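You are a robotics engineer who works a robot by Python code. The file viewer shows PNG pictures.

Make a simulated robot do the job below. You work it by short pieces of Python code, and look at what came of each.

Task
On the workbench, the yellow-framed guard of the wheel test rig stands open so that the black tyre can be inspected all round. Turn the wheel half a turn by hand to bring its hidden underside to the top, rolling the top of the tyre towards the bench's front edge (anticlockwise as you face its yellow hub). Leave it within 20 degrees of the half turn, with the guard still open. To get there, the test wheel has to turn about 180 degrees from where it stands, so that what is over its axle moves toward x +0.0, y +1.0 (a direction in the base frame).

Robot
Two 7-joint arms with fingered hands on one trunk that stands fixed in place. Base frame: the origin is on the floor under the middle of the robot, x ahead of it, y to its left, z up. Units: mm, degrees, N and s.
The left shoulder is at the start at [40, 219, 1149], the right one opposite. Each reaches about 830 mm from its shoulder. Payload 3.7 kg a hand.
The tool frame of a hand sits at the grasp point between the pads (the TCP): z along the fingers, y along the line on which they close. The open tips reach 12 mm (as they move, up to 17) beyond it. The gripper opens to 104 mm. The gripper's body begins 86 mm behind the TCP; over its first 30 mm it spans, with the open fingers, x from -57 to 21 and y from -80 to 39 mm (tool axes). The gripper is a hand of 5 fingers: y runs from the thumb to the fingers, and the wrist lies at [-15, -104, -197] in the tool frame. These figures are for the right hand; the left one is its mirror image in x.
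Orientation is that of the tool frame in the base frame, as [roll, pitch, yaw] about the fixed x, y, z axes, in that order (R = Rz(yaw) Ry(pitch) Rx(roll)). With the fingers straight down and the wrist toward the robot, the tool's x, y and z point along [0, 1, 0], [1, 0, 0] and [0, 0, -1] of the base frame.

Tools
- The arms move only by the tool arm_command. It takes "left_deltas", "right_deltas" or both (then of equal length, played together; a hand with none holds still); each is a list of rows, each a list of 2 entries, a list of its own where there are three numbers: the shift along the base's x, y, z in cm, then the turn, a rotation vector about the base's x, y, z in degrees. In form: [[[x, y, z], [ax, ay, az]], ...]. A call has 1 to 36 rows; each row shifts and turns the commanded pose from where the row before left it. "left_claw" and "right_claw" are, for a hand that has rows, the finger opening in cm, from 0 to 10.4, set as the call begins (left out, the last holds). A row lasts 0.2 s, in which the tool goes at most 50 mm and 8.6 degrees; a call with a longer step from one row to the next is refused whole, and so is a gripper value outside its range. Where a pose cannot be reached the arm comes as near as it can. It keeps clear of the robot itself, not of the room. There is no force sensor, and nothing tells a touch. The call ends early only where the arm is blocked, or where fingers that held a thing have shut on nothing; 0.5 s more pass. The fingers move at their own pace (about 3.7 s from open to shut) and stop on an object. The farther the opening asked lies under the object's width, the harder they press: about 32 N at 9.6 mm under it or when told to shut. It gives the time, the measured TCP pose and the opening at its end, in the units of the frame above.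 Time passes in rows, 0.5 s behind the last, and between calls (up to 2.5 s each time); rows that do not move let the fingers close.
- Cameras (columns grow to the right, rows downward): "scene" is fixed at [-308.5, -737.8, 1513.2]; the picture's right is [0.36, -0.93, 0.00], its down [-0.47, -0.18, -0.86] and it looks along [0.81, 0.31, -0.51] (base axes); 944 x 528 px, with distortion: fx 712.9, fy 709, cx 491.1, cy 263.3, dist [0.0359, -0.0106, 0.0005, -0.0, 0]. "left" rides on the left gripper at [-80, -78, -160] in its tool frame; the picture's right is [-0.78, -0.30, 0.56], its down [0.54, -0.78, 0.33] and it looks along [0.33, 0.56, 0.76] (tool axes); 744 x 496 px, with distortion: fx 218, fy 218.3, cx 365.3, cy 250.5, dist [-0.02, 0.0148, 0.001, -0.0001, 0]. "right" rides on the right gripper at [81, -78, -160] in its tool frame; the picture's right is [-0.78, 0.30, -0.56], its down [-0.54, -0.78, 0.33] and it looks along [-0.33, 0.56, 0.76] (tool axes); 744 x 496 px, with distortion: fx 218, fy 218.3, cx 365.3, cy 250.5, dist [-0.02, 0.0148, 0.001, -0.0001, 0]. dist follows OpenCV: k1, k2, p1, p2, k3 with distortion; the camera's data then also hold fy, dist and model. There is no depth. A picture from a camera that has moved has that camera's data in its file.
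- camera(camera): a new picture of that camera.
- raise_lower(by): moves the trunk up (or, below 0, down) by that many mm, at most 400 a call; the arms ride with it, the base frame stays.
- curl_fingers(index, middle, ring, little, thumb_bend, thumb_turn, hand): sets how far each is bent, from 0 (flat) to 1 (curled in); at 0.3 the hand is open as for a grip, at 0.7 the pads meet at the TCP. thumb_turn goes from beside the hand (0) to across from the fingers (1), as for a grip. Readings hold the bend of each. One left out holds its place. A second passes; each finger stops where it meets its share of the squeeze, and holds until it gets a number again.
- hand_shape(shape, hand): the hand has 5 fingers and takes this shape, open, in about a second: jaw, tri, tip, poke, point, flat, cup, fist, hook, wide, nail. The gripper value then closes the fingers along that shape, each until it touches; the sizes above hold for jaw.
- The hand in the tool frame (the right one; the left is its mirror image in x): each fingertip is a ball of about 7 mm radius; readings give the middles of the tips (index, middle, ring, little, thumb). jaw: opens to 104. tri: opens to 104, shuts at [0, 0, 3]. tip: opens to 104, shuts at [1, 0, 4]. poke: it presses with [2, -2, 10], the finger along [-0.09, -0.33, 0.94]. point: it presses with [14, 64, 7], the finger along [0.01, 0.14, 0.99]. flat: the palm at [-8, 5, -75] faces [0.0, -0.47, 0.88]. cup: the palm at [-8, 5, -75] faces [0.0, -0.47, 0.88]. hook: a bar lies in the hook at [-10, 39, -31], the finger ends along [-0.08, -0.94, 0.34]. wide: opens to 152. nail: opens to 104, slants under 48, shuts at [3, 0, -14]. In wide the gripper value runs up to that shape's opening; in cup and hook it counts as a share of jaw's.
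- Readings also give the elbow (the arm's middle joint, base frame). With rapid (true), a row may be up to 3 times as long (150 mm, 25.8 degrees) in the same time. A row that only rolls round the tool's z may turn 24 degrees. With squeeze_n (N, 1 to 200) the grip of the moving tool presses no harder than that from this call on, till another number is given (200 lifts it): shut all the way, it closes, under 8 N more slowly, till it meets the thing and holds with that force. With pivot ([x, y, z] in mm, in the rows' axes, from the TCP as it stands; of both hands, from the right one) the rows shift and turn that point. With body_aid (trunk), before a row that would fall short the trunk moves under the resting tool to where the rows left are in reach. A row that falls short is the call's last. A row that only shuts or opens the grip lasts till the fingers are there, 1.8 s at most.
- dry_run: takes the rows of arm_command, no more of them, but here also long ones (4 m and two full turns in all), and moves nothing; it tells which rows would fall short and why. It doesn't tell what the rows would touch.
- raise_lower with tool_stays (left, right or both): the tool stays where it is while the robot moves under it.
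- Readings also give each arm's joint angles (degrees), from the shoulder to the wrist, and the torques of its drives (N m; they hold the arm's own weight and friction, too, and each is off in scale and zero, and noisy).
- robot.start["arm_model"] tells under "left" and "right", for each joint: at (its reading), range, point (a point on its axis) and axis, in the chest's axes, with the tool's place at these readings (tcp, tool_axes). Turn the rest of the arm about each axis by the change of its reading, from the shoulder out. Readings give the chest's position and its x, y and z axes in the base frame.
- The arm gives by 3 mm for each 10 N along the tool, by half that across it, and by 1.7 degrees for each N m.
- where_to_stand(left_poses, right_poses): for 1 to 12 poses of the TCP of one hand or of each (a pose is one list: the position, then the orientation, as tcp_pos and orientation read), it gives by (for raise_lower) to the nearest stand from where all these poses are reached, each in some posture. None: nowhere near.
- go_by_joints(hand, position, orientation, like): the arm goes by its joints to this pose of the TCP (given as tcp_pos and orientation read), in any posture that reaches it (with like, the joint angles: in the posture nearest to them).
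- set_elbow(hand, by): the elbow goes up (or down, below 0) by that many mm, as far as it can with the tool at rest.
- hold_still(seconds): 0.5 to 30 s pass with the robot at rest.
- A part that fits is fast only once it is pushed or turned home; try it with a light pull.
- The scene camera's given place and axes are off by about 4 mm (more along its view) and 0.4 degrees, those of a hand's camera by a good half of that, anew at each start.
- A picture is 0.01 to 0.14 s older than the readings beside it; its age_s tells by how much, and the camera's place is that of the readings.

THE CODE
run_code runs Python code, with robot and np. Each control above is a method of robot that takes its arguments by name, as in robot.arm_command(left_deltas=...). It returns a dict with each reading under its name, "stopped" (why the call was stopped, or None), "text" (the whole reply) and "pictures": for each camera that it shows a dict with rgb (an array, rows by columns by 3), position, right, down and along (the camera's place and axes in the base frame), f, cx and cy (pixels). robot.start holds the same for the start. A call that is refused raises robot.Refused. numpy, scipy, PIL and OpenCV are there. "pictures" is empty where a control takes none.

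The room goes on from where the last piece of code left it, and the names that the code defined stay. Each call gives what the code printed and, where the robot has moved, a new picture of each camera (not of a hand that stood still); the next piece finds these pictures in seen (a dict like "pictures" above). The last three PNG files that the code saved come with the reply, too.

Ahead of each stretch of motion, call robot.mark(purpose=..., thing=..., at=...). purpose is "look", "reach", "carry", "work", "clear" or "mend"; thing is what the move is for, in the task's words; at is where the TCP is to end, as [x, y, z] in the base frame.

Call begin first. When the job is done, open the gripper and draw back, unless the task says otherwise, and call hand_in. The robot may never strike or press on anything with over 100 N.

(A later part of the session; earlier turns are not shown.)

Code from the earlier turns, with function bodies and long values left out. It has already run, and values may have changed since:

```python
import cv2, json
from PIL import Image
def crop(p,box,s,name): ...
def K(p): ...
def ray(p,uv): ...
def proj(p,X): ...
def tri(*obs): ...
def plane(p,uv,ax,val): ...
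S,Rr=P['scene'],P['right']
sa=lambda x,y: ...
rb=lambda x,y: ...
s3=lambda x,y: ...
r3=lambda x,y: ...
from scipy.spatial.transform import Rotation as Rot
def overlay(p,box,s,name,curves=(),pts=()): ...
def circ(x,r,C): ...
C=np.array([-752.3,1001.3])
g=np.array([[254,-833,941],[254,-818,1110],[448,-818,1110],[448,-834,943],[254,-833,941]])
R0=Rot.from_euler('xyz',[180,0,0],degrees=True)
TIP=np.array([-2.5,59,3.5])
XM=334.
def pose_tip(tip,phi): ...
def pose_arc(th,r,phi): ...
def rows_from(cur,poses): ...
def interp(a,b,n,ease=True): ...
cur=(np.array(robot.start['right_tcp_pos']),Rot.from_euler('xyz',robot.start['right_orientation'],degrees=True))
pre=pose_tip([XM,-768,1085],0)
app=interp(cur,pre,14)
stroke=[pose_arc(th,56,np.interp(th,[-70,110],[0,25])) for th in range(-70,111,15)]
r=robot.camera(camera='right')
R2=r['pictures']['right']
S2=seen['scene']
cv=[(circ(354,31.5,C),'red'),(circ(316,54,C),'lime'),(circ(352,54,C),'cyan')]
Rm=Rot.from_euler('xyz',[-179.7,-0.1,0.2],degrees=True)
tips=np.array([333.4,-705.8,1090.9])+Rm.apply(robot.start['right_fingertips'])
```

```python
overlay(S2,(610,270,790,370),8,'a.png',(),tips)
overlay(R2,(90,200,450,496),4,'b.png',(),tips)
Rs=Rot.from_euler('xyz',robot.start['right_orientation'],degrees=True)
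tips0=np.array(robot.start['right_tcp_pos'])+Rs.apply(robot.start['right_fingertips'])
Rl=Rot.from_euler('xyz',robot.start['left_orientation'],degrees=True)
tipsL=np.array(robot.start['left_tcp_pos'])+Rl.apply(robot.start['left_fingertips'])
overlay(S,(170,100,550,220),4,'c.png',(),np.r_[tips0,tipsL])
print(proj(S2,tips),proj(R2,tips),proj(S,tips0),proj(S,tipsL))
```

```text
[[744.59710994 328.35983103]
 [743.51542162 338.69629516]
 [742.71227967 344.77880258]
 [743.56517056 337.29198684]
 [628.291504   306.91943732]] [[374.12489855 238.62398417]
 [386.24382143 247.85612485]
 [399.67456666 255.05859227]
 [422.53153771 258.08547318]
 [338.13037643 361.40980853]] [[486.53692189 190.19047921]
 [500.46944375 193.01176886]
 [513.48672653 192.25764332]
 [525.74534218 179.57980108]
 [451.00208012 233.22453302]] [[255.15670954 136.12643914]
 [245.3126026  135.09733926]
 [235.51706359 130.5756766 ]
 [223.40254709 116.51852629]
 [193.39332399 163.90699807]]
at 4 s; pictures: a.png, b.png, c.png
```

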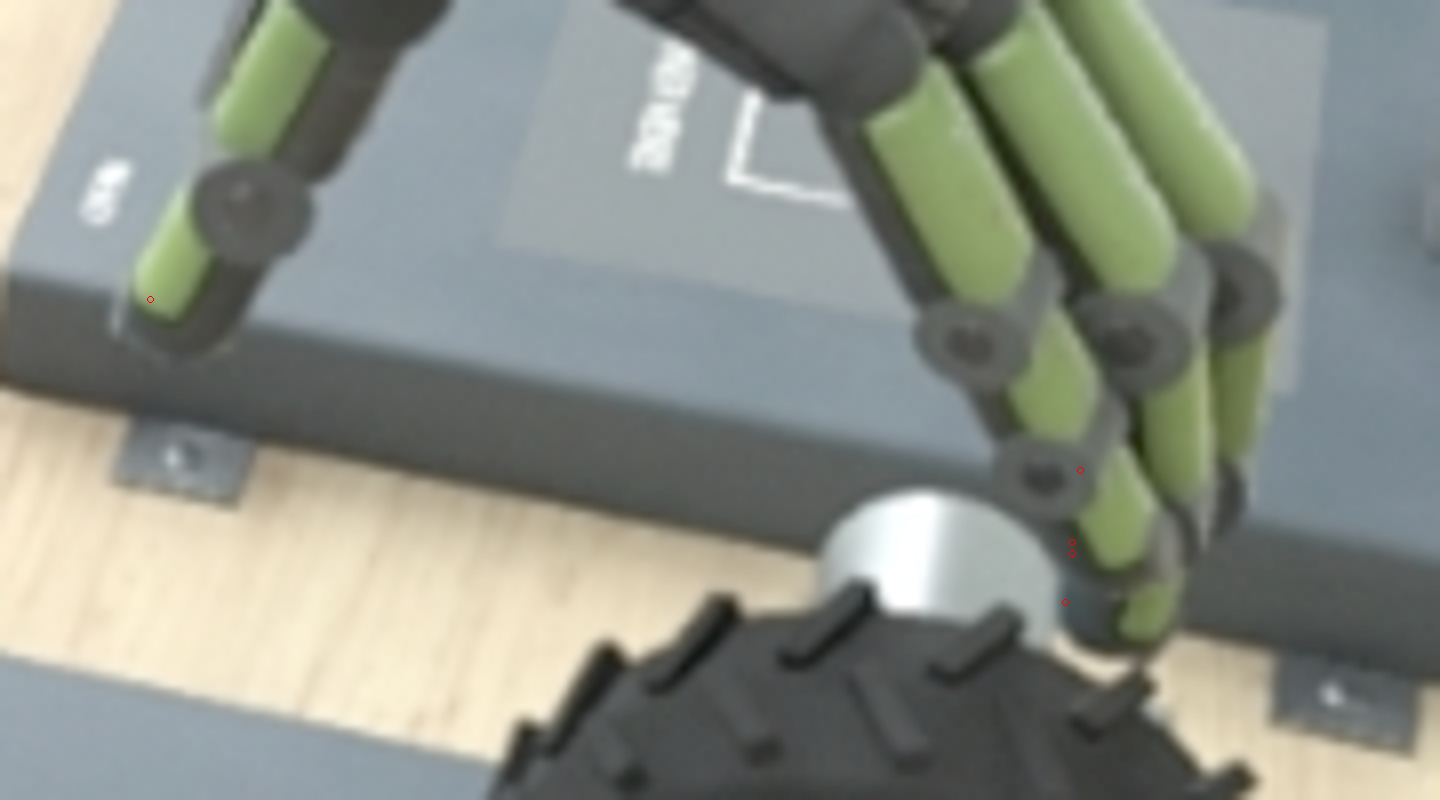

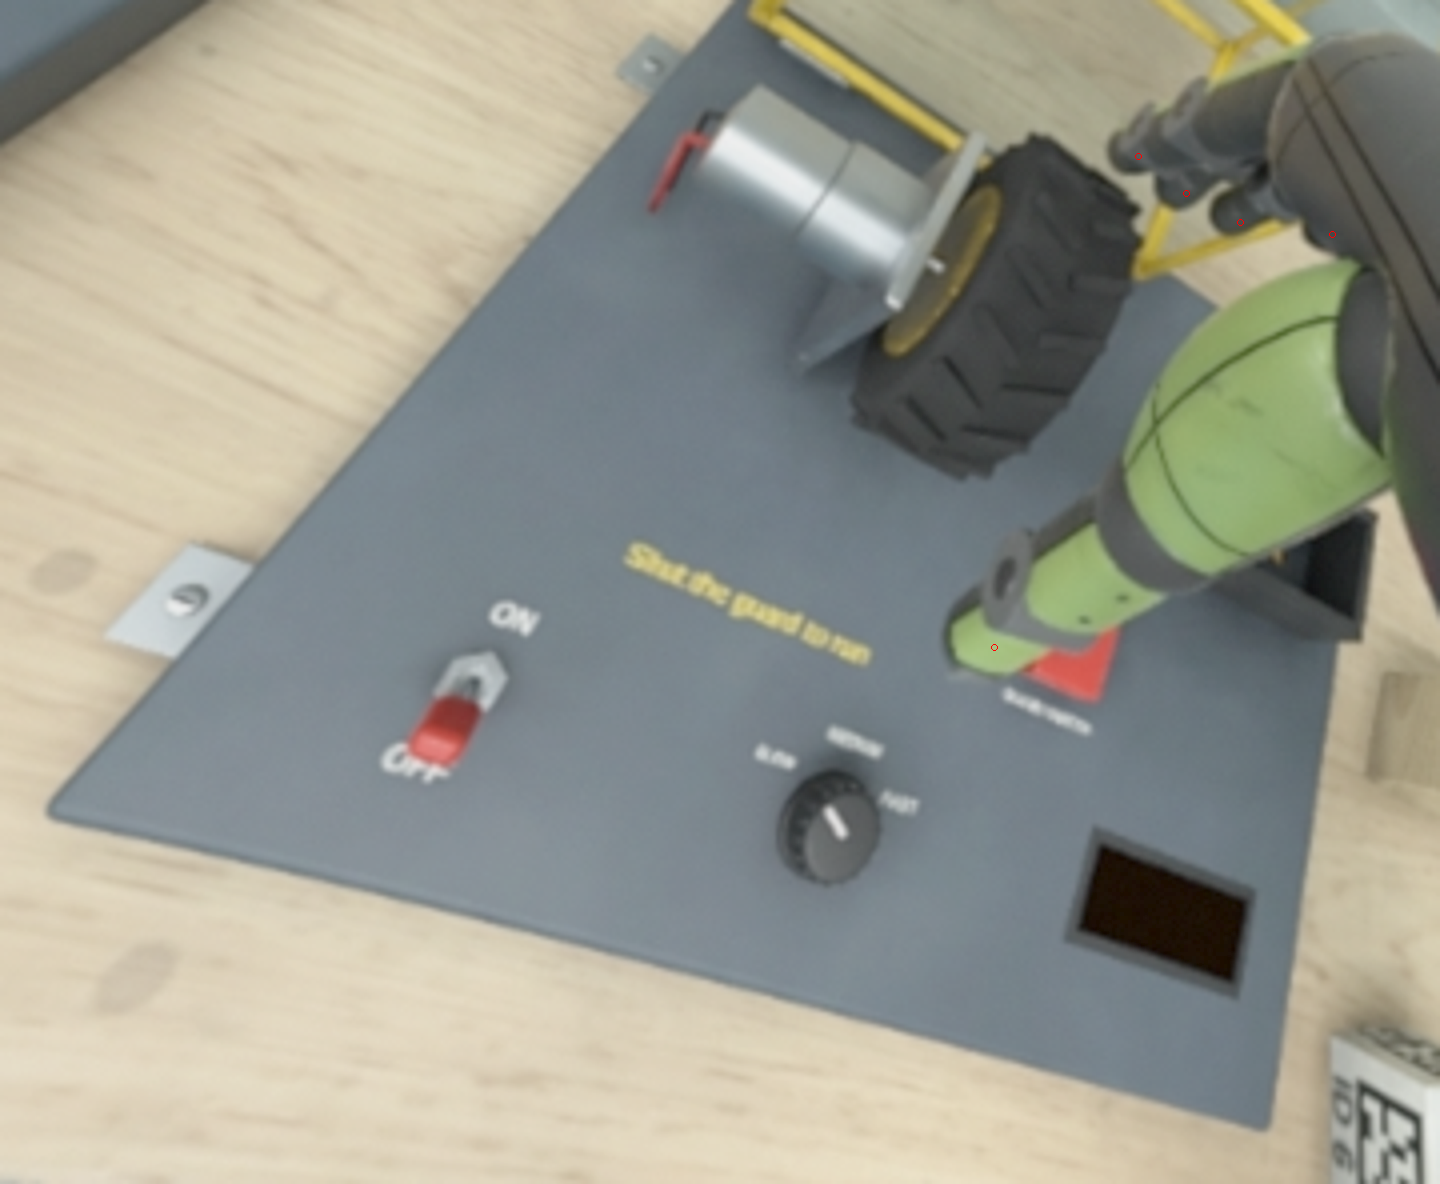

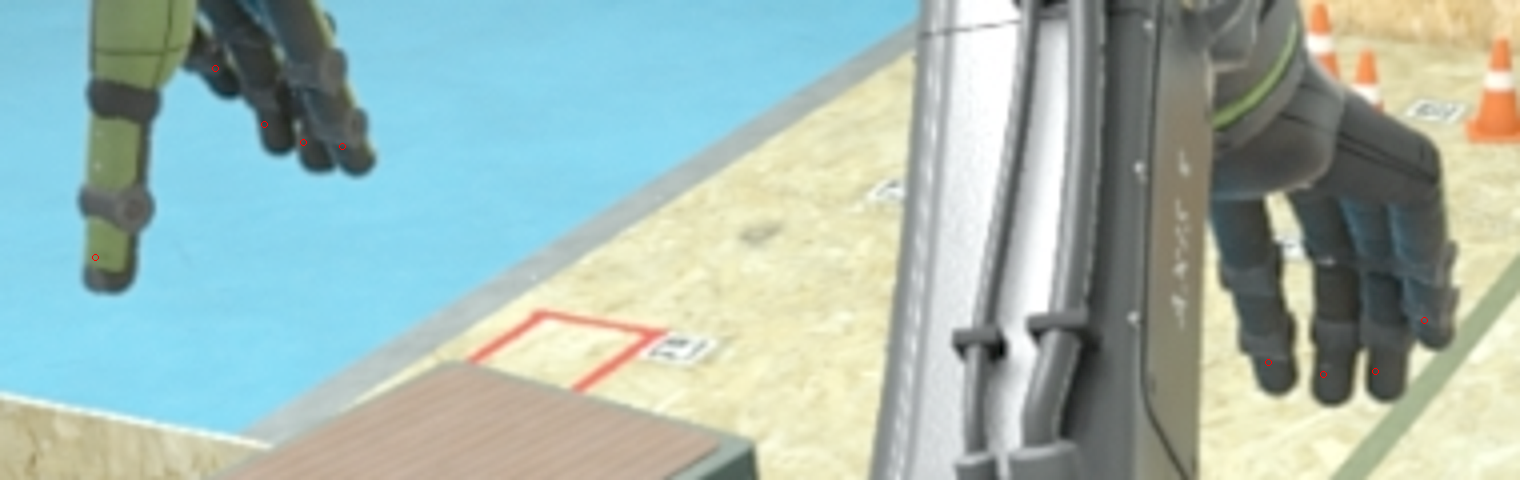

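```python
from scipy.optimize import least_squares
cr=lambda x0,y0,s:(lambda x,y:(x0+x/s-0.5,y0+y/s-0.5))
a8=cr(610,270,8);c4=cr(170,100,4);b4=cr(90,200,4);b7=cr(250,190,7)
def adj(p,v):
    Rm=np.array([p['right'],p['down'],p['along']]).T
    Rn=Rm@Rot.from_rotvec(v[3:],degrees=True).as_matrix()
    q=dict(p);q['position']=p['position']+Rm@v[:3];q['right'],q['down'],q['along']=Rn.T;return q
hsv=cv2.cvtColor(cv2.resize(S['rgb'][370:445,675:760],None,fx=6,fy=6,interpolation=cv2.INTER_CUBIC),cv2.COLOR_RGB2HSV)
m=((hsv[...,1]>120)&(hsv[...,2]>95)).astype(np.uint8)
cn=max(cv2.findContours(m,cv2.RETR_EXTERNAL,cv2.CHAIN_APPROX_NONE)[0],key=len)[::40,0]
ringS=(cn+0.5)/6-0.5+[675,370]
ringR=[b7(*u) for u in [(635,425),(603,512),(552,600),(450,697),(424,660),(615,392)]]
known=[('S',tips[4],a8(178,305)),('S',tips[2],a8(1116,608)),('S',tips[3],a8(1115,545))]
known+=[('S',tips0[i],c4(*u)) for i,u in enumerate([(1277,376),(1334,386),(1386,383),(1435,331)])]
known+=[('S',tipsL[i],c4(*u)) for i,u in enumerate([(357,159),(317,155),(279,138),(227,82),(109,270)])]
known+=[('R2',tips[i],b4(*u)) for i,u in [(0,(1130,151)),(1,(1177,187)),(2,(1232,213)),(4,(985,638))]]
feats=[dict(S=s3(405,434),Rr=r3(345,390),R2=b4(48,812)),
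dict(S=s3(382,910),Rr=r3(273,903),R2=b4(1096,826)),
dict(S=s3(291,883),Rr=r3(222,889),R2=b4(1063,940)),
dict(S=s3(394,663),Rr=rb(38,420),R2=b4(840,842)),
dict(S=s3(449,466),R2=b4(432,750)),
dict(S=s3(1103,208),R2=(316,126))]
cams0=dict(S=S,Rr=Rr,R2=R2)
X0=[tri(*[(cams0[k],u) for k,u in f.items()])[0] for f in feats]
def res(v):
    cams=dict(S=adj(S,v[:6]),Rr=adj(Rr,v[6:12]),R2=adj(R2,v[6:12]))
    xf,xb,cy,cz,rh=v[12:17];X=v[17:].reshape(-1,3)
    o=list(v[:6]/[3,3,5,.3,.3,.3])+list(v[6:12]/[2,2,3,.2,.2,.2])
    for k,Xk,u in known:o+=list((proj(cams[k],Xk)[0]-u)/1.0)
    for f,Xi in zip(feats,X):
        for k,u in f.items():o+=list((proj(cams[k],Xi)[0]-u)/0.8)
    for u in ringS:o.append((np.linalg.norm(plane(cams['S'],u,0,xf)[1:]-[cy,cz])-rh)/1.0)
    for u in ringR:
        o.append(np.min(np.linalg.norm(proj(cams['R2'],np.c_[np.full(720,xb),cy+rh*np.sin(np.linspace(0,6.283,720)),cz+rh*np.cos(np.linspace(0,6.283,720))])-u,axis=1))/0.7)
    o+=list((proj(cams['Rr'],[xf-1,cy,cz])[0]-rb(462,517))/0.7)
    return np.array(o)
v0=np.r_[np.zeros(12),314,352,-751,1002,31.5,np.ravel(X0)]
sol=least_squares(res,v0,diff_step=None,x_scale=1.0,loss='soft_l1')
v=sol.x;print(v[:17].round(2),v[17:].reshape(-1,3).round(1),np.sqrt(np.mean(sol.fun**2)));print(sol.fun[12:44].round(1))
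Sc=adj(S,v[:6]);C=v[14:16].copy();xf,xb=v[12:14]
cv=[(circ(xf,v[16],C),'red'),(circ(xb,v[16],C),'red'),(circ(xf+3,53.5,C),'lime'),(circ(xf+3,49.5,C),'yellow'),(circ(xb-3,53.5,C),'cyan')]
overlay(Sc,(650,320,820,470),6,'a.png',cv)
overlay(adj(R2,v[6:12]),(280,210,410,340),7,'b.png',cv,tips)
overlay(adj(Rr,v[6:12]),(385,335,485,425),8,'c.png',cv)
```

```text
[-1.00000e+00  3.70000e-01  4.20000e-01  2.00000e-01 -2.00000e-01
  2.30000e-01  2.00000e+00  8.30000e-01 -1.66000e+00 -1.90000e-01
 -4.00000e-02  8.00000e-02  3.10260e+02  3.49250e+02 -7.47440e+02
  1.00554e+03  3.10200e+01] [[ 456.9 -560.6  933.3]
 [ 190.2 -623.4  935.1]
 [ 190.6 -590.9  935.1]
 [ 289.4 -598.8  953.7]
 [ 399.4 -591.7  965.1]
 [ 444.1 -813.6 1111.6]] 0.6298506452106396
[ 0.4  1.  -1.8  0.6 -0.9  0.9  0.8 -1.1  0.5 -0.9  0.5 -0.9  0.5 -0.7
 -0.6  0.3 -0.4  0.3 -0.7  0.1  0.2  0.1 -0.   0.5  0.3 -0.1  0.6  0.1
  0.3  0.7  0.4 -0.7]
at 4 s; pictures: a.png, b.png, c.png
```

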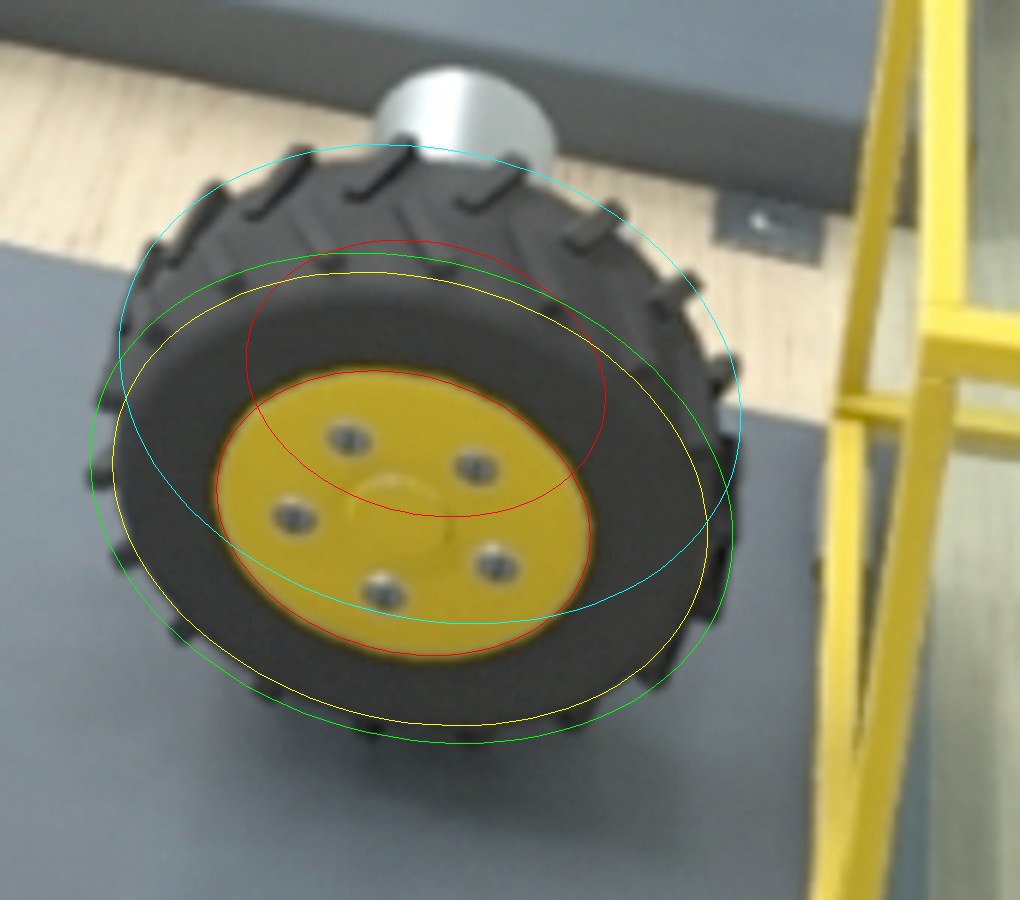

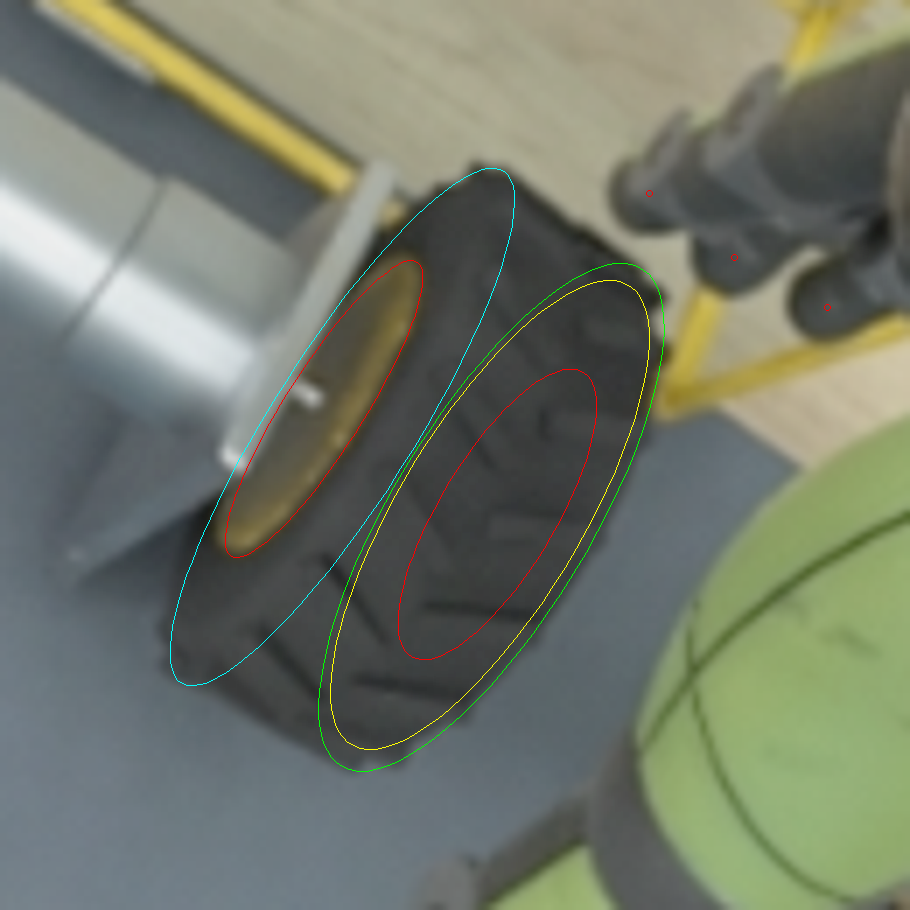

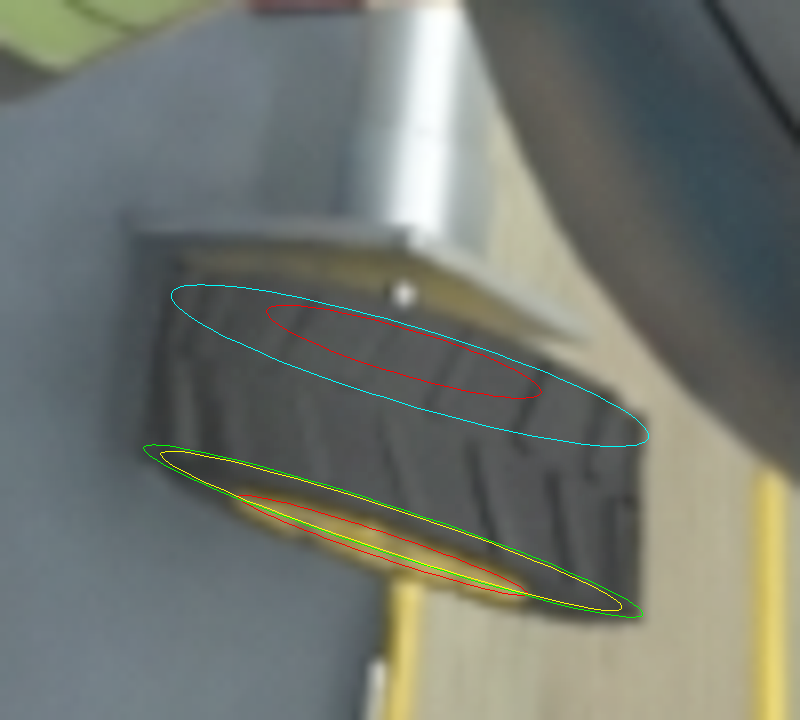

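```python
XM=328.5
st=pose_arc(-60,56,5)
robot.mark(purpose="reach",thing="black tyre of the test wheel",at=st[0].tolist())
r=robot.curl_fingers(hand='right',thumb_turn=0.0,thumb_bend=0.1)
def show(r):
    for k in ('stopped','time','right_tcp_pos','right_orientation','right_bend','right_fingertips','right_joint angles','right_joint torques','right_elbow','chest position'): print(k,r.get(k))
    Rm=Rot.from_euler('xyz',r['right_orientation'],degrees=True)
    t=np.array(r['right_tcp_pos'])+Rm.apply(r['right_fingertips'])
    print('tips',t.round(1).tolist());d=t[:3,1:]-C
    print('r',np.linalg.norm(d,axis=1).round(1),'theta',np.degrees(np.arctan2(d[:,0],d[:,1])).round(1))
    return t
t=show(r)
# angle tracker: polar strips of the bolt ring and of the lug ring
def strip(p,x,rs):
    q=adj(p,v[:6]);a=np.radians(np.arange(360));o=[]
    for rr in rs:
        uv=proj(q,np.c_[np.full(360,x),C[0]+rr*np.sin(a),C[1]+rr*np.cos(a)]).astype(np.float32)
        o.append(cv2.remap(p['rgb'].astype(np.float32),uv[None,:,0],uv[None,:,1],cv2.INTER_LINEAR)[0])
    return np.array(o)
def phases(p):
    a=np.radians(np.arange(360))
    s=strip(p,xf-1,[16,17,18,19]).mean(0);b=s[:,2]-s[:,0];b-=b.mean()
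    z=(b*np.exp(5j*a)).sum()
    l=-strip(p,xf+3,[51,52]).mean((0,2));w=np.zeros(360);w[110:230]=np.hanning(120);l=l-cv2.blur(l[None],(21,1))[0]
    zs={n:(l*w*np.exp(1j*n*a)).sum() for n in range(15,23)}
    return round(np.degrees(np.angle(z))/5%72,1),{n:(int(abs(q)),round(np.degrees(np.angle(q))/n%(360/n),1)) for n,q in zs.items()}
print(phases(S));print(phases(S2))
```

```text
stopped None
time 5.3
right_tcp_pos [333.4, -705.8, 1090.6]
right_orientation [-179.7, 0.0, 0.2]
right_bend [0.3, 0.3, 0.3, 0.3, 0.11, 0.64]
right_fingertips [[6.2, 58.7, 3.0], [-11.3, 59.0, 3.9], [-27.6, 58.7, 0.1], [-42.7, 57.2, -19.0], [53.7, -71.5, -15.6]]
right_joint angles [14.7, 99.1, 1.2, 80.4, 59.7, -97.8, 71.9]
right_joint torques [7.41, 19.05, 5.39, -0.34, -0.96, 0.16, -0.01]
right_elbow [46.8, -534.1, 1202.5]
chest position [1.9, -3.2, 1147.0]
tips [[339.8, -764.5, 1087.3], [322.3, -764.8, 1086.4], [306.0, -764.6, 1090.2], [290.9, -763.2, 1109.3], [386.9, -634.2, 1106.6]]
r [83.5 82.7 86.4] theta [-11.8 -12.1 -11.5]
(np.float64(35.9), {15: (277, np.float64(18.8)), 16: (358, np.float64(4.6)), 17: (413, np.float64(13.5)), 18: (416, np.float64(1.4)), 19: (360, np.float64(9.6)), 20: (262, np.float64(16.8)), 21: (156, np.float64(5.8)), 22: (85, np.float64(11.0))})
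(np.float64(36.1), {15: (296, np.float64(19.0)), 16: (383, np.float64(4.7)), 17: (443, np.float64(13.6)), 18: (449, np.float64(1.5)), 19: (394, np.float64(9.6)), 20: (294, np.float64(16.9)), 21: (182, np.float64(5.9)), 22: (97, np.float64(11.5))})
at 5 s; pictures: scene, right
```

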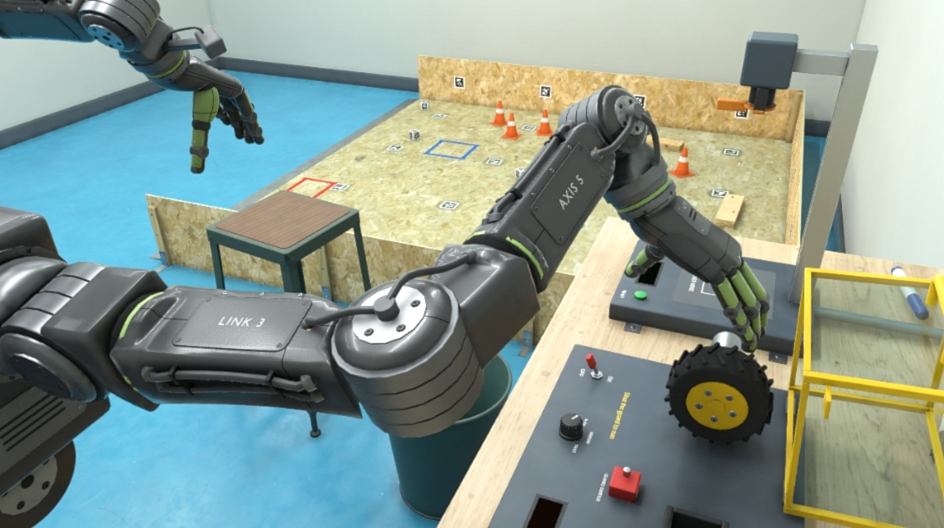

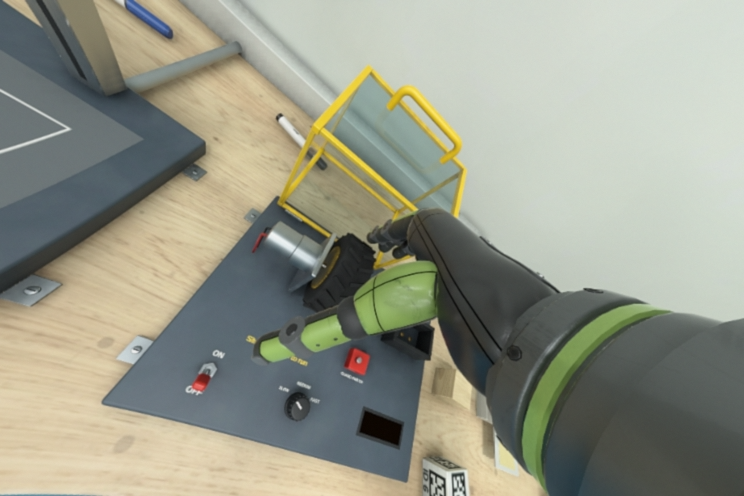

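```python
r=robot.camera(camera='right'); Image.fromarray(r['pictures']['right']['rgb']).save('a.png'); print({k:x for k,x in r.items() if k!='pictures'})
print(robot.dry_run(right_deltas=[[[0,0,0],[0,0,0]]])['text'])
```

```text
{'stopped': None, 'text': 'taken', 'taken': ''}
every row is in reach
right fingertips at the last pose, as now bent (base frame): [[341.0, -765.0, 1086.0], [324.0, -766.0, 1085.0], [307.0, -766.0, 1089.0], [292.0, -764.0, 1108.0], [389.0, -634.0, 1105.0]]
at 5 s; pictures: scene, a.png
```

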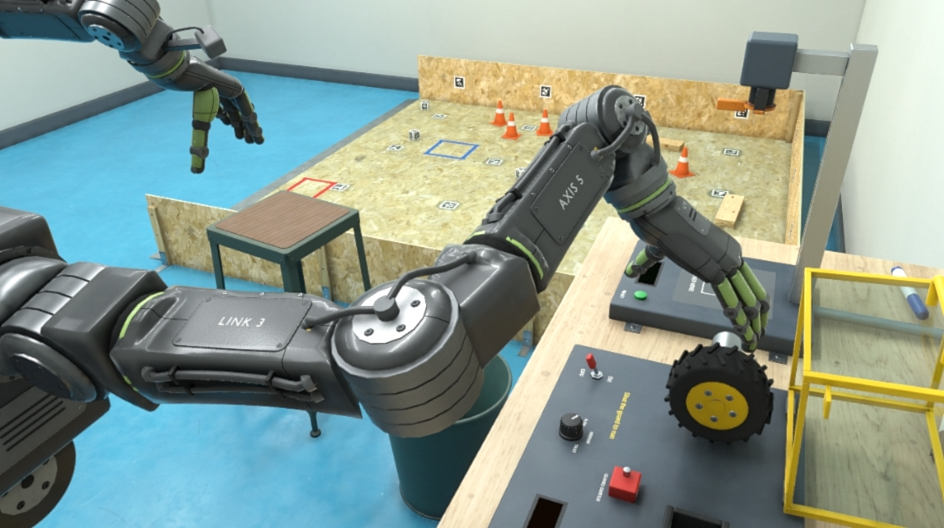

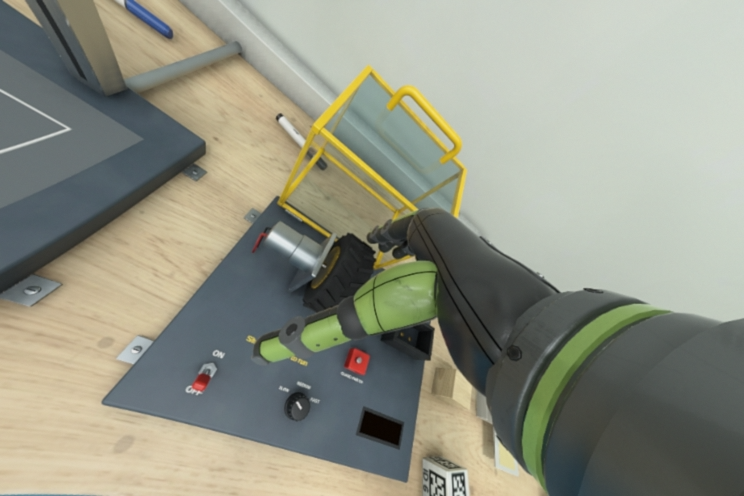

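```python
a4=cr(600,200,4)
tcp=np.array([333.4,-705.8,1090.9])
prof=[]
for n,u,x in [('midPIP',a8(1284,270),322),('midPIP2',a8(1280,215),322),('knuckle',a4(570,215),322),('knuckle2',a4(555,175),330),('midDIP',a8(1247,490),322),('ringPIP',a8(1212,290),306),('ringDIP',a8(1208,530),306),('back',a4(440,90),322)]:
    X=plane(Sc,u,0,x);q=R0.inv().apply(X-tcp);prof.append(q);print(n,q.round(1))
print('bar edge',[plane(Sc,u,2,1113).round(1) for u in (a4(818,690),a4(820,275))])
```

```text
midPIP [-11.4  71.3 -42.8]
midPIP2 [-11.4  69.6 -50.3]
knuckle [-11.4  38.  -91.4]
knuckle2 [ -3.4  33.  -97.1]
midDIP [-11.4  72.8 -10.8]
ringPIP [-27.4  63.2 -47.9]
ringDIP [-27.4  68.5 -14.5]
back [ -11.4    4.6 -118.5]
bar edge [array([ 251.4, -811.8, 1113. ]), array([ 443. , -810.9, 1113. ])]
at 5 s; pictures: none, as the robot has not moved
```

```python
cmd=(np.array([334.5,-706.5,1089.5]),R0)
path=[pose_arc(th,rr,ph) for th,rr,ph in [(-16,79,4),(-24,74,10),(-34,69,15),(-44,66.5,16),(-53,65,16),(-58,63,15),(-58,60,15),(-58,57.5,15),(-58,56,15)]]
back=np.array([[0,y,z] for z,y in zip(np.linspace(0,-118,60),np.interp(np.linspace(0,118,60),[0,10,50,91,118],[68,74,73,40,8]))])
print([round(np.min(np.linalg.norm((p+R.apply(back))[:,1:]-[-810,1108],axis=1)),1) for p,R in path])
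r=robot.arm_command(right_deltas=rows_from(cmd,path));cmd=path[-1]
print(cmd[0]);t=show(r)
print(phases(r['pictures']['scene']) if r['pictures'] else None)
```

```text
[np.float64(27.8), np.float64(23.4), np.float64(20.5), np.float64(16.6), np.float64(14.4), np.float64(16.7), np.float64(19.5), np.float64(21.9), np.float64(23.3)]
[ 331.         -737.03718098 1023.32821268]
stopped None
time 7.4
right_tcp_pos [331.3, -739.1, 1023.9]
right_orientation [164.8, 0.2, 0.0]
right_bend [0.28, 0.29, 0.3, 0.3, 0.18, 0.0]
right_fingertips [[5.8, 61.4, 1.9], [-10.1, 61.9, 3.0], [-27.6, 58.7, 0.1], [-43.9, 56.5, -19.0], [107.9, -40.5, -86.3]]
right_joint angles [29.7, 102.0, -33.8, 90.5, 47.9, -83.0, 88.9]
right_joint torques [5.53, 14.98, 5.05, 0.14, -0.09, -0.18, -0.01]
right_elbow [27.0, -532.2, 1205.2]
chest position [0.8, -3.3, 1147.7]
tips [[337.1, -798.9, 1038.1], [321.2, -799.6, 1037.3], [303.8, -795.8, 1039.3], [287.5, -788.6, 1057.2], [439.5, -677.4, 1096.2]]
r [60.9 61.1 58.9] theta [-57.6 -58.7 -55.1]
None
at 7 s; pictures: scene, right
```

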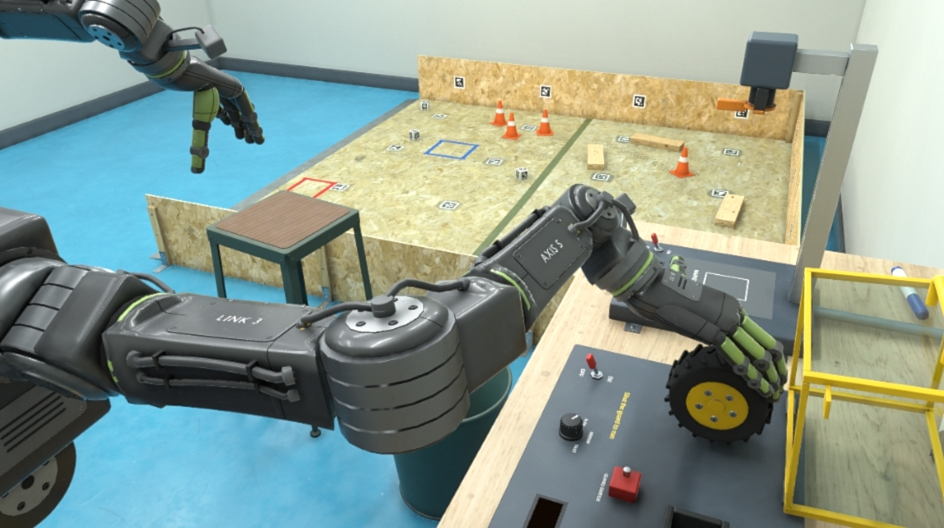

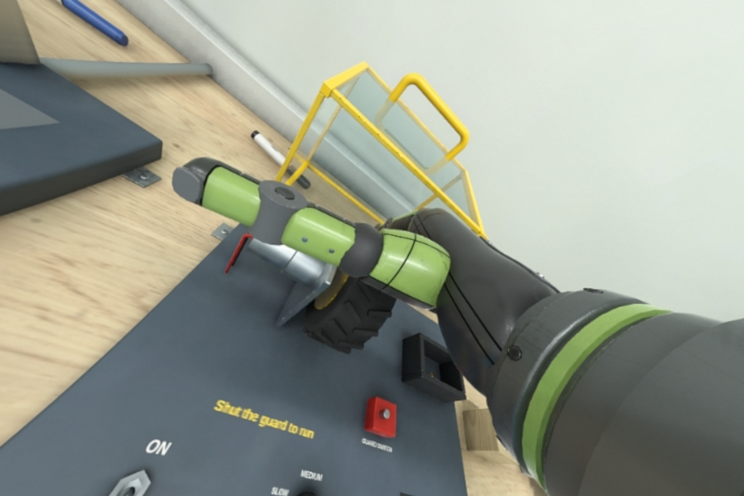

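```python
ph=lambda p:(lambda q:(q[0],q[1][18]))(phases(p))
print('before',ph(seen['scene']))
PH=lambda th:np.interp(th,[-58,20,100],[15,20,38])
robot.mark(purpose="work",thing="black tyre of the test wheel",at=pose_arc(102,57,38)[0].tolist())
path=[pose_arc(th,rr,PH(th)) for th,rr in [(-54,56),(-47,56.3),(-39,56.6),(-30,57),(-21,57),(-13,57)]]
r=robot.arm_command(right_deltas=rows_from(cmd,path));cmd=path[-1]
print(cmd[0]);t=show(r)
p=robot.camera(camera='scene')['pictures']['scene'];print(ph(p));overlay(p,(620,290,830,470),5,'a.png')
```

```text
before (np.float64(36.1), (411, np.float64(1.7)))
[ 331.         -703.04039726 1046.29331556]
stopped None
time 9.0
right_tcp_pos [332.0, -704.0, 1049.1]
right_orientation [161.8, 0.0, 0.1]
right_bend [0.29, 0.29, 0.3, 0.3, 0.14, 0.0]
right_fingertips [[6.1, 60.0, 2.2], [-10.3, 60.9, 4.0], [-27.6, 58.7, 0.1], [-43.9, 56.5, -19.0], [107.6, -42.2, -86.5]]
right_joint angles [30.1, 103.7, -31.4, 99.1, 46.3, -90.0, 92.9]
right_joint torques [4.88, 13.38, 5.3, -0.94, -0.46, -0.07, -0.03]
right_elbow [22.1, -531.8, 1213.9]
chest position [0.7, -1.7, 1147.6]
tips [[338.2, -761.7, 1065.8], [321.8, -763.1, 1064.3], [304.5, -759.8, 1067.3], [288.2, -751.8, 1084.8], [439.5, -636.7, 1118.1]]
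r [61.9 60.8 63. ] theta [-13.3 -14.9 -11.3]
(np.float64(12.4), (410, np.float64(10.1)))
at 9 s; pictures: scene, right, a.png
```

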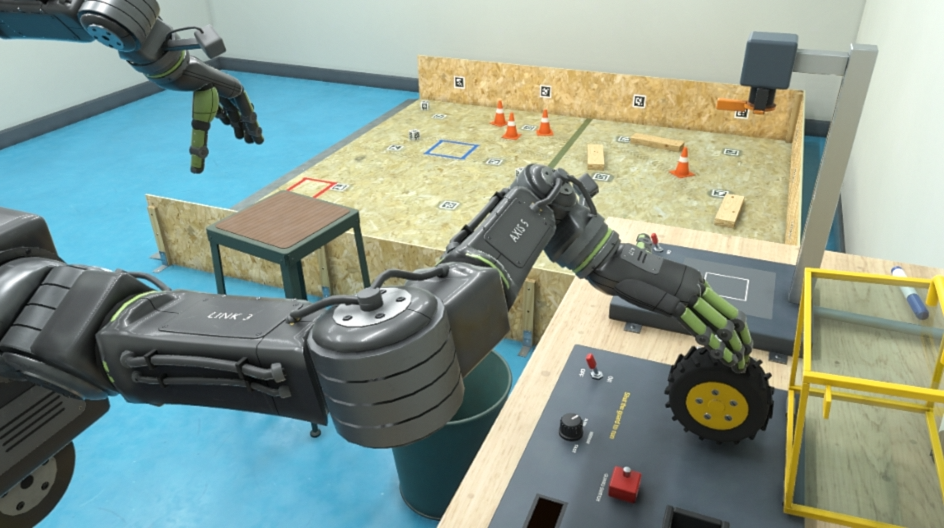

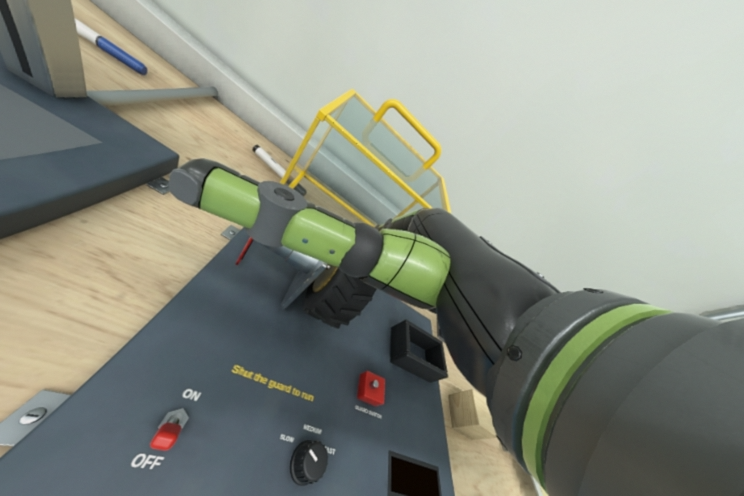

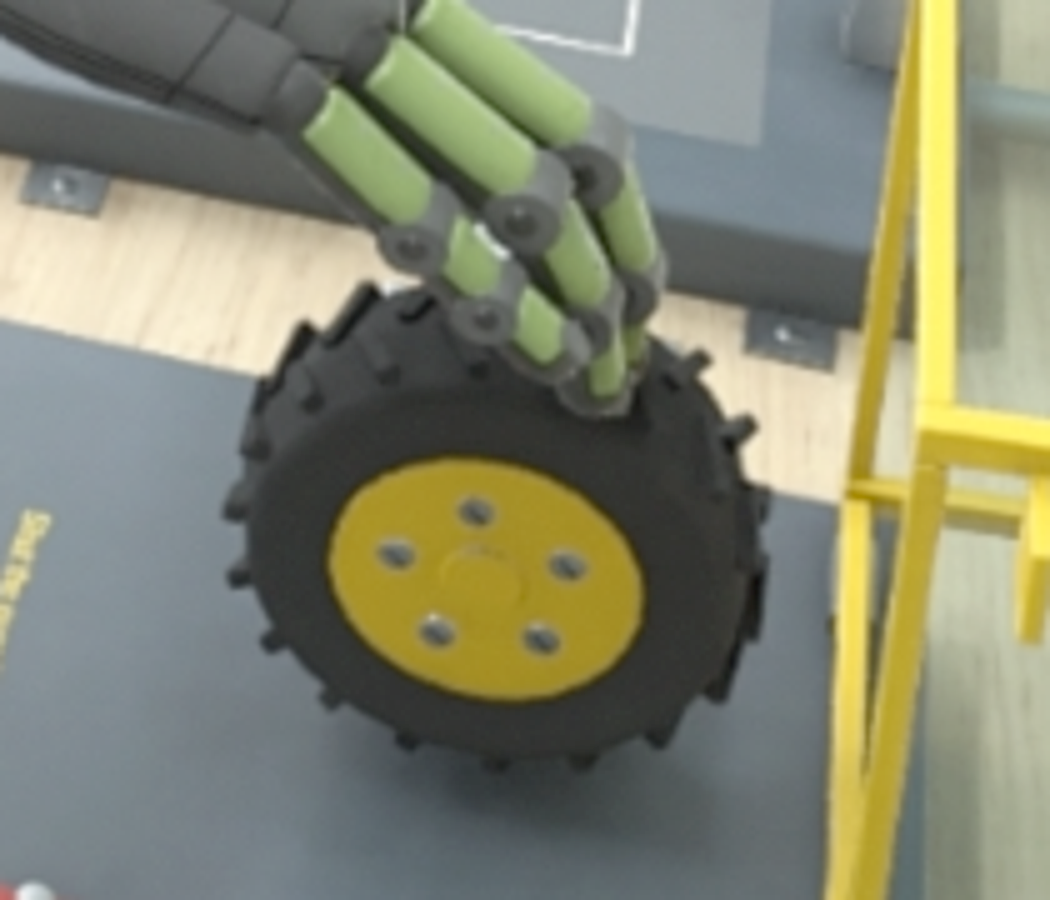

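```python
robot.mark(purpose="work",thing="black tyre of the test wheel",at=pose_arc(105,57,38)[0].tolist())
path=[pose_arc(th,57,PH(th)) for th in [-7,1,10,19,28,37,46,55,64,73,82,90,97,102,105]]
r=robot.arm_command(right_deltas=rows_from(cmd,path));cmd=path[-1]
print(cmd[0]);t=show(r)
def turned(p):
    b,(m,l)=ph(p)
    return [(round(w,1),round((w-(l-1.6)+10)%20-10,1)) for w in (b-36.0)%72+72*np.arange(5)]
p=robot.camera(camera='scene')['pictures']['scene'];print(ph(p),turned(p));overlay(p,(560,270,830,480),4,'a.png')
```

```text
[ 331.         -643.73675628  957.22364218]
stopped None
time 12.4
right_tcp_pos [332.1, -641.7, 955.3]
right_orientation [142.1, 0.0, 0.2]
right_bend [0.33, 0.32, 0.3, 0.3, 0.12, 0.0]
right_fingertips [[6.4, 57.5, 2.8], [-11.2, 56.7, 4.1], [-27.6, 58.7, 0.1], [-43.9, 56.5, -19.0], [107.6, -41.6, -87.8]]
right_joint angles [18.2, 91.0, -38.6, 114.6, 15.6, -107.6, 116.0]
right_joint torques [7.96, 16.72, 5.45, -0.6, -1.56, -0.5, 0.04]
right_elbow [56.7, -536.7, 1145.6]
chest position [1.0, -1.5, 1147.6]
tips [[338.7, -688.8, 988.4], [321.1, -689.0, 986.9], [304.7, -688.2, 991.3], [288.3, -674.8, 1005.0], [439.4, -554.6, 999.0]]
r [61.1 61.3 61. ] theta [106.3 107.7 103.5]
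(np.float64(6.9), (365, np.float64(8.3))) [(np.float64(42.9), np.float64(-3.8)), (np.float64(114.9), np.float64(8.2)), (np.float64(186.9), np.float64(0.2)), (np.float64(258.9), np.float64(-7.8)), (np.float64(330.9), np.float64(4.2))]
at 12 s; pictures: scene, right, a.png
```

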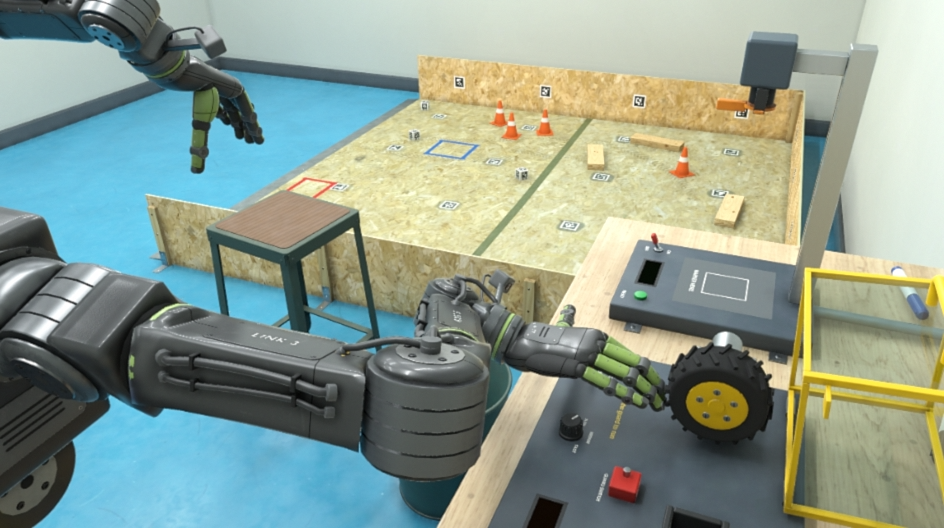

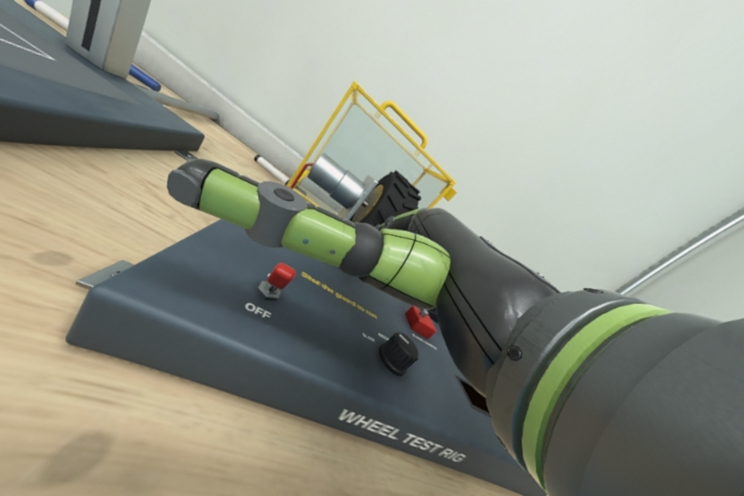

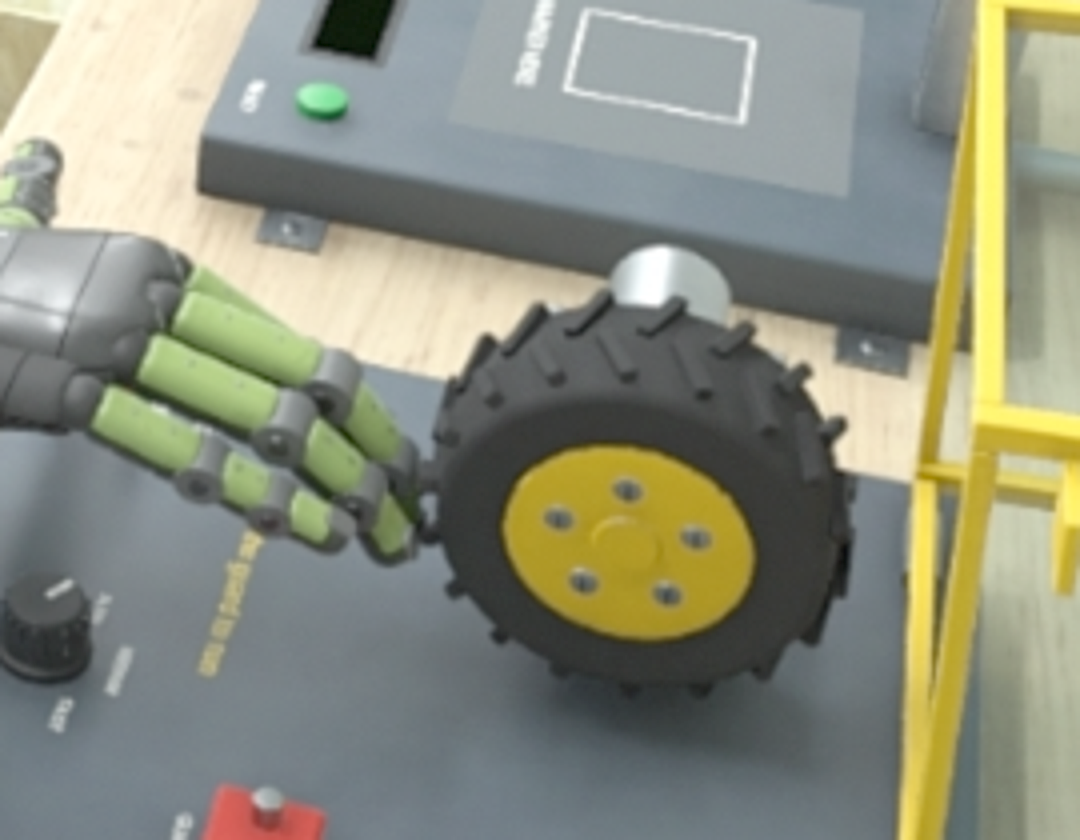

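```python
t0=cmd[0]+cmd[1].apply(TIP)
path=[pose_tip(t0+[0,dy,dz],f) for dy,dz,f in [(3,0,38),(8,0,38),(16,2,38),(27,12,36),(39,32,33),(51,60,29),(63,90,25),(74,118,21),(82,138,18),(86,148,17)]]
print(robot.dry_run(right_deltas=rows_from(cmd,path))['text'])
robot.mark(purpose="clear",thing="black tyre of the test wheel",at=path[-1][0].tolist())
r=robot.arm_command(right_deltas=rows_from(cmd,path));cmd=path[-1]
t=show(r);print(r['right_width'])
p=robot.camera(camera='scene')['pictures']['scene'];print(turned(p))
Image.fromarray(np.hstack([S['rgb'][200:,480:],p['rgb'][200:,480:]])).resize((464*4,328*2),Image.BICUBIC).save('a.png')
```

```text
every row is in reach
right fingertips at the last pose, as now bent (base frame): [[338.0, -605.0, 1138.0], [321.0, -605.0, 1137.0], [304.0, -606.0, 1142.0], [288.0, -598.0, 1159.0], [440.0, -484.0, 1196.0]]
stopped None
time 15.1
right_tcp_pos [332.8, -548.0, 1124.1]
right_orientation [163.0, 0.3, 0.1]
right_bend [0.31, 0.3, 0.3, 0.3, 0.11, 0.0]
right_fingertips [[6.6, 58.6, 3.7], [-10.9, 58.7, 3.9], [-27.6, 58.7, 0.1], [-43.9, 56.5, -19.0], [107.6, -41.6, -87.8]]
right_joint angles [5.0, 114.5, 6.5, 117.4, 66.5, -111.0, 107.8]
right_joint torques [7.07, 13.61, 4.82, -2.09, -1.23, -0.35, -0.02]
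right_elbow [50.5, -503.6, 1286.4]
chest position [1.0, -1.5, 1147.8]
tips [[339.6, -605.1, 1137.7], [322.1, -605.3, 1137.6], [305.4, -604.2, 1141.3], [289.2, -596.6, 1159.0], [440.7, -482.4, 1195.3]]
r [194.2 194.  197.4] theta [47.1 47.1 46.5]
154.3
[(np.float64(42.8), np.float64(-4.1)), (np.float64(114.8), np.float64(7.9)), (np.float64(186.8), np.float64(-0.1)), (np.float64(258.8), np.float64(-8.1)), (np.float64(330.8), np.float64(3.9))]
at 15 s; pictures: scene, right, a.png
```

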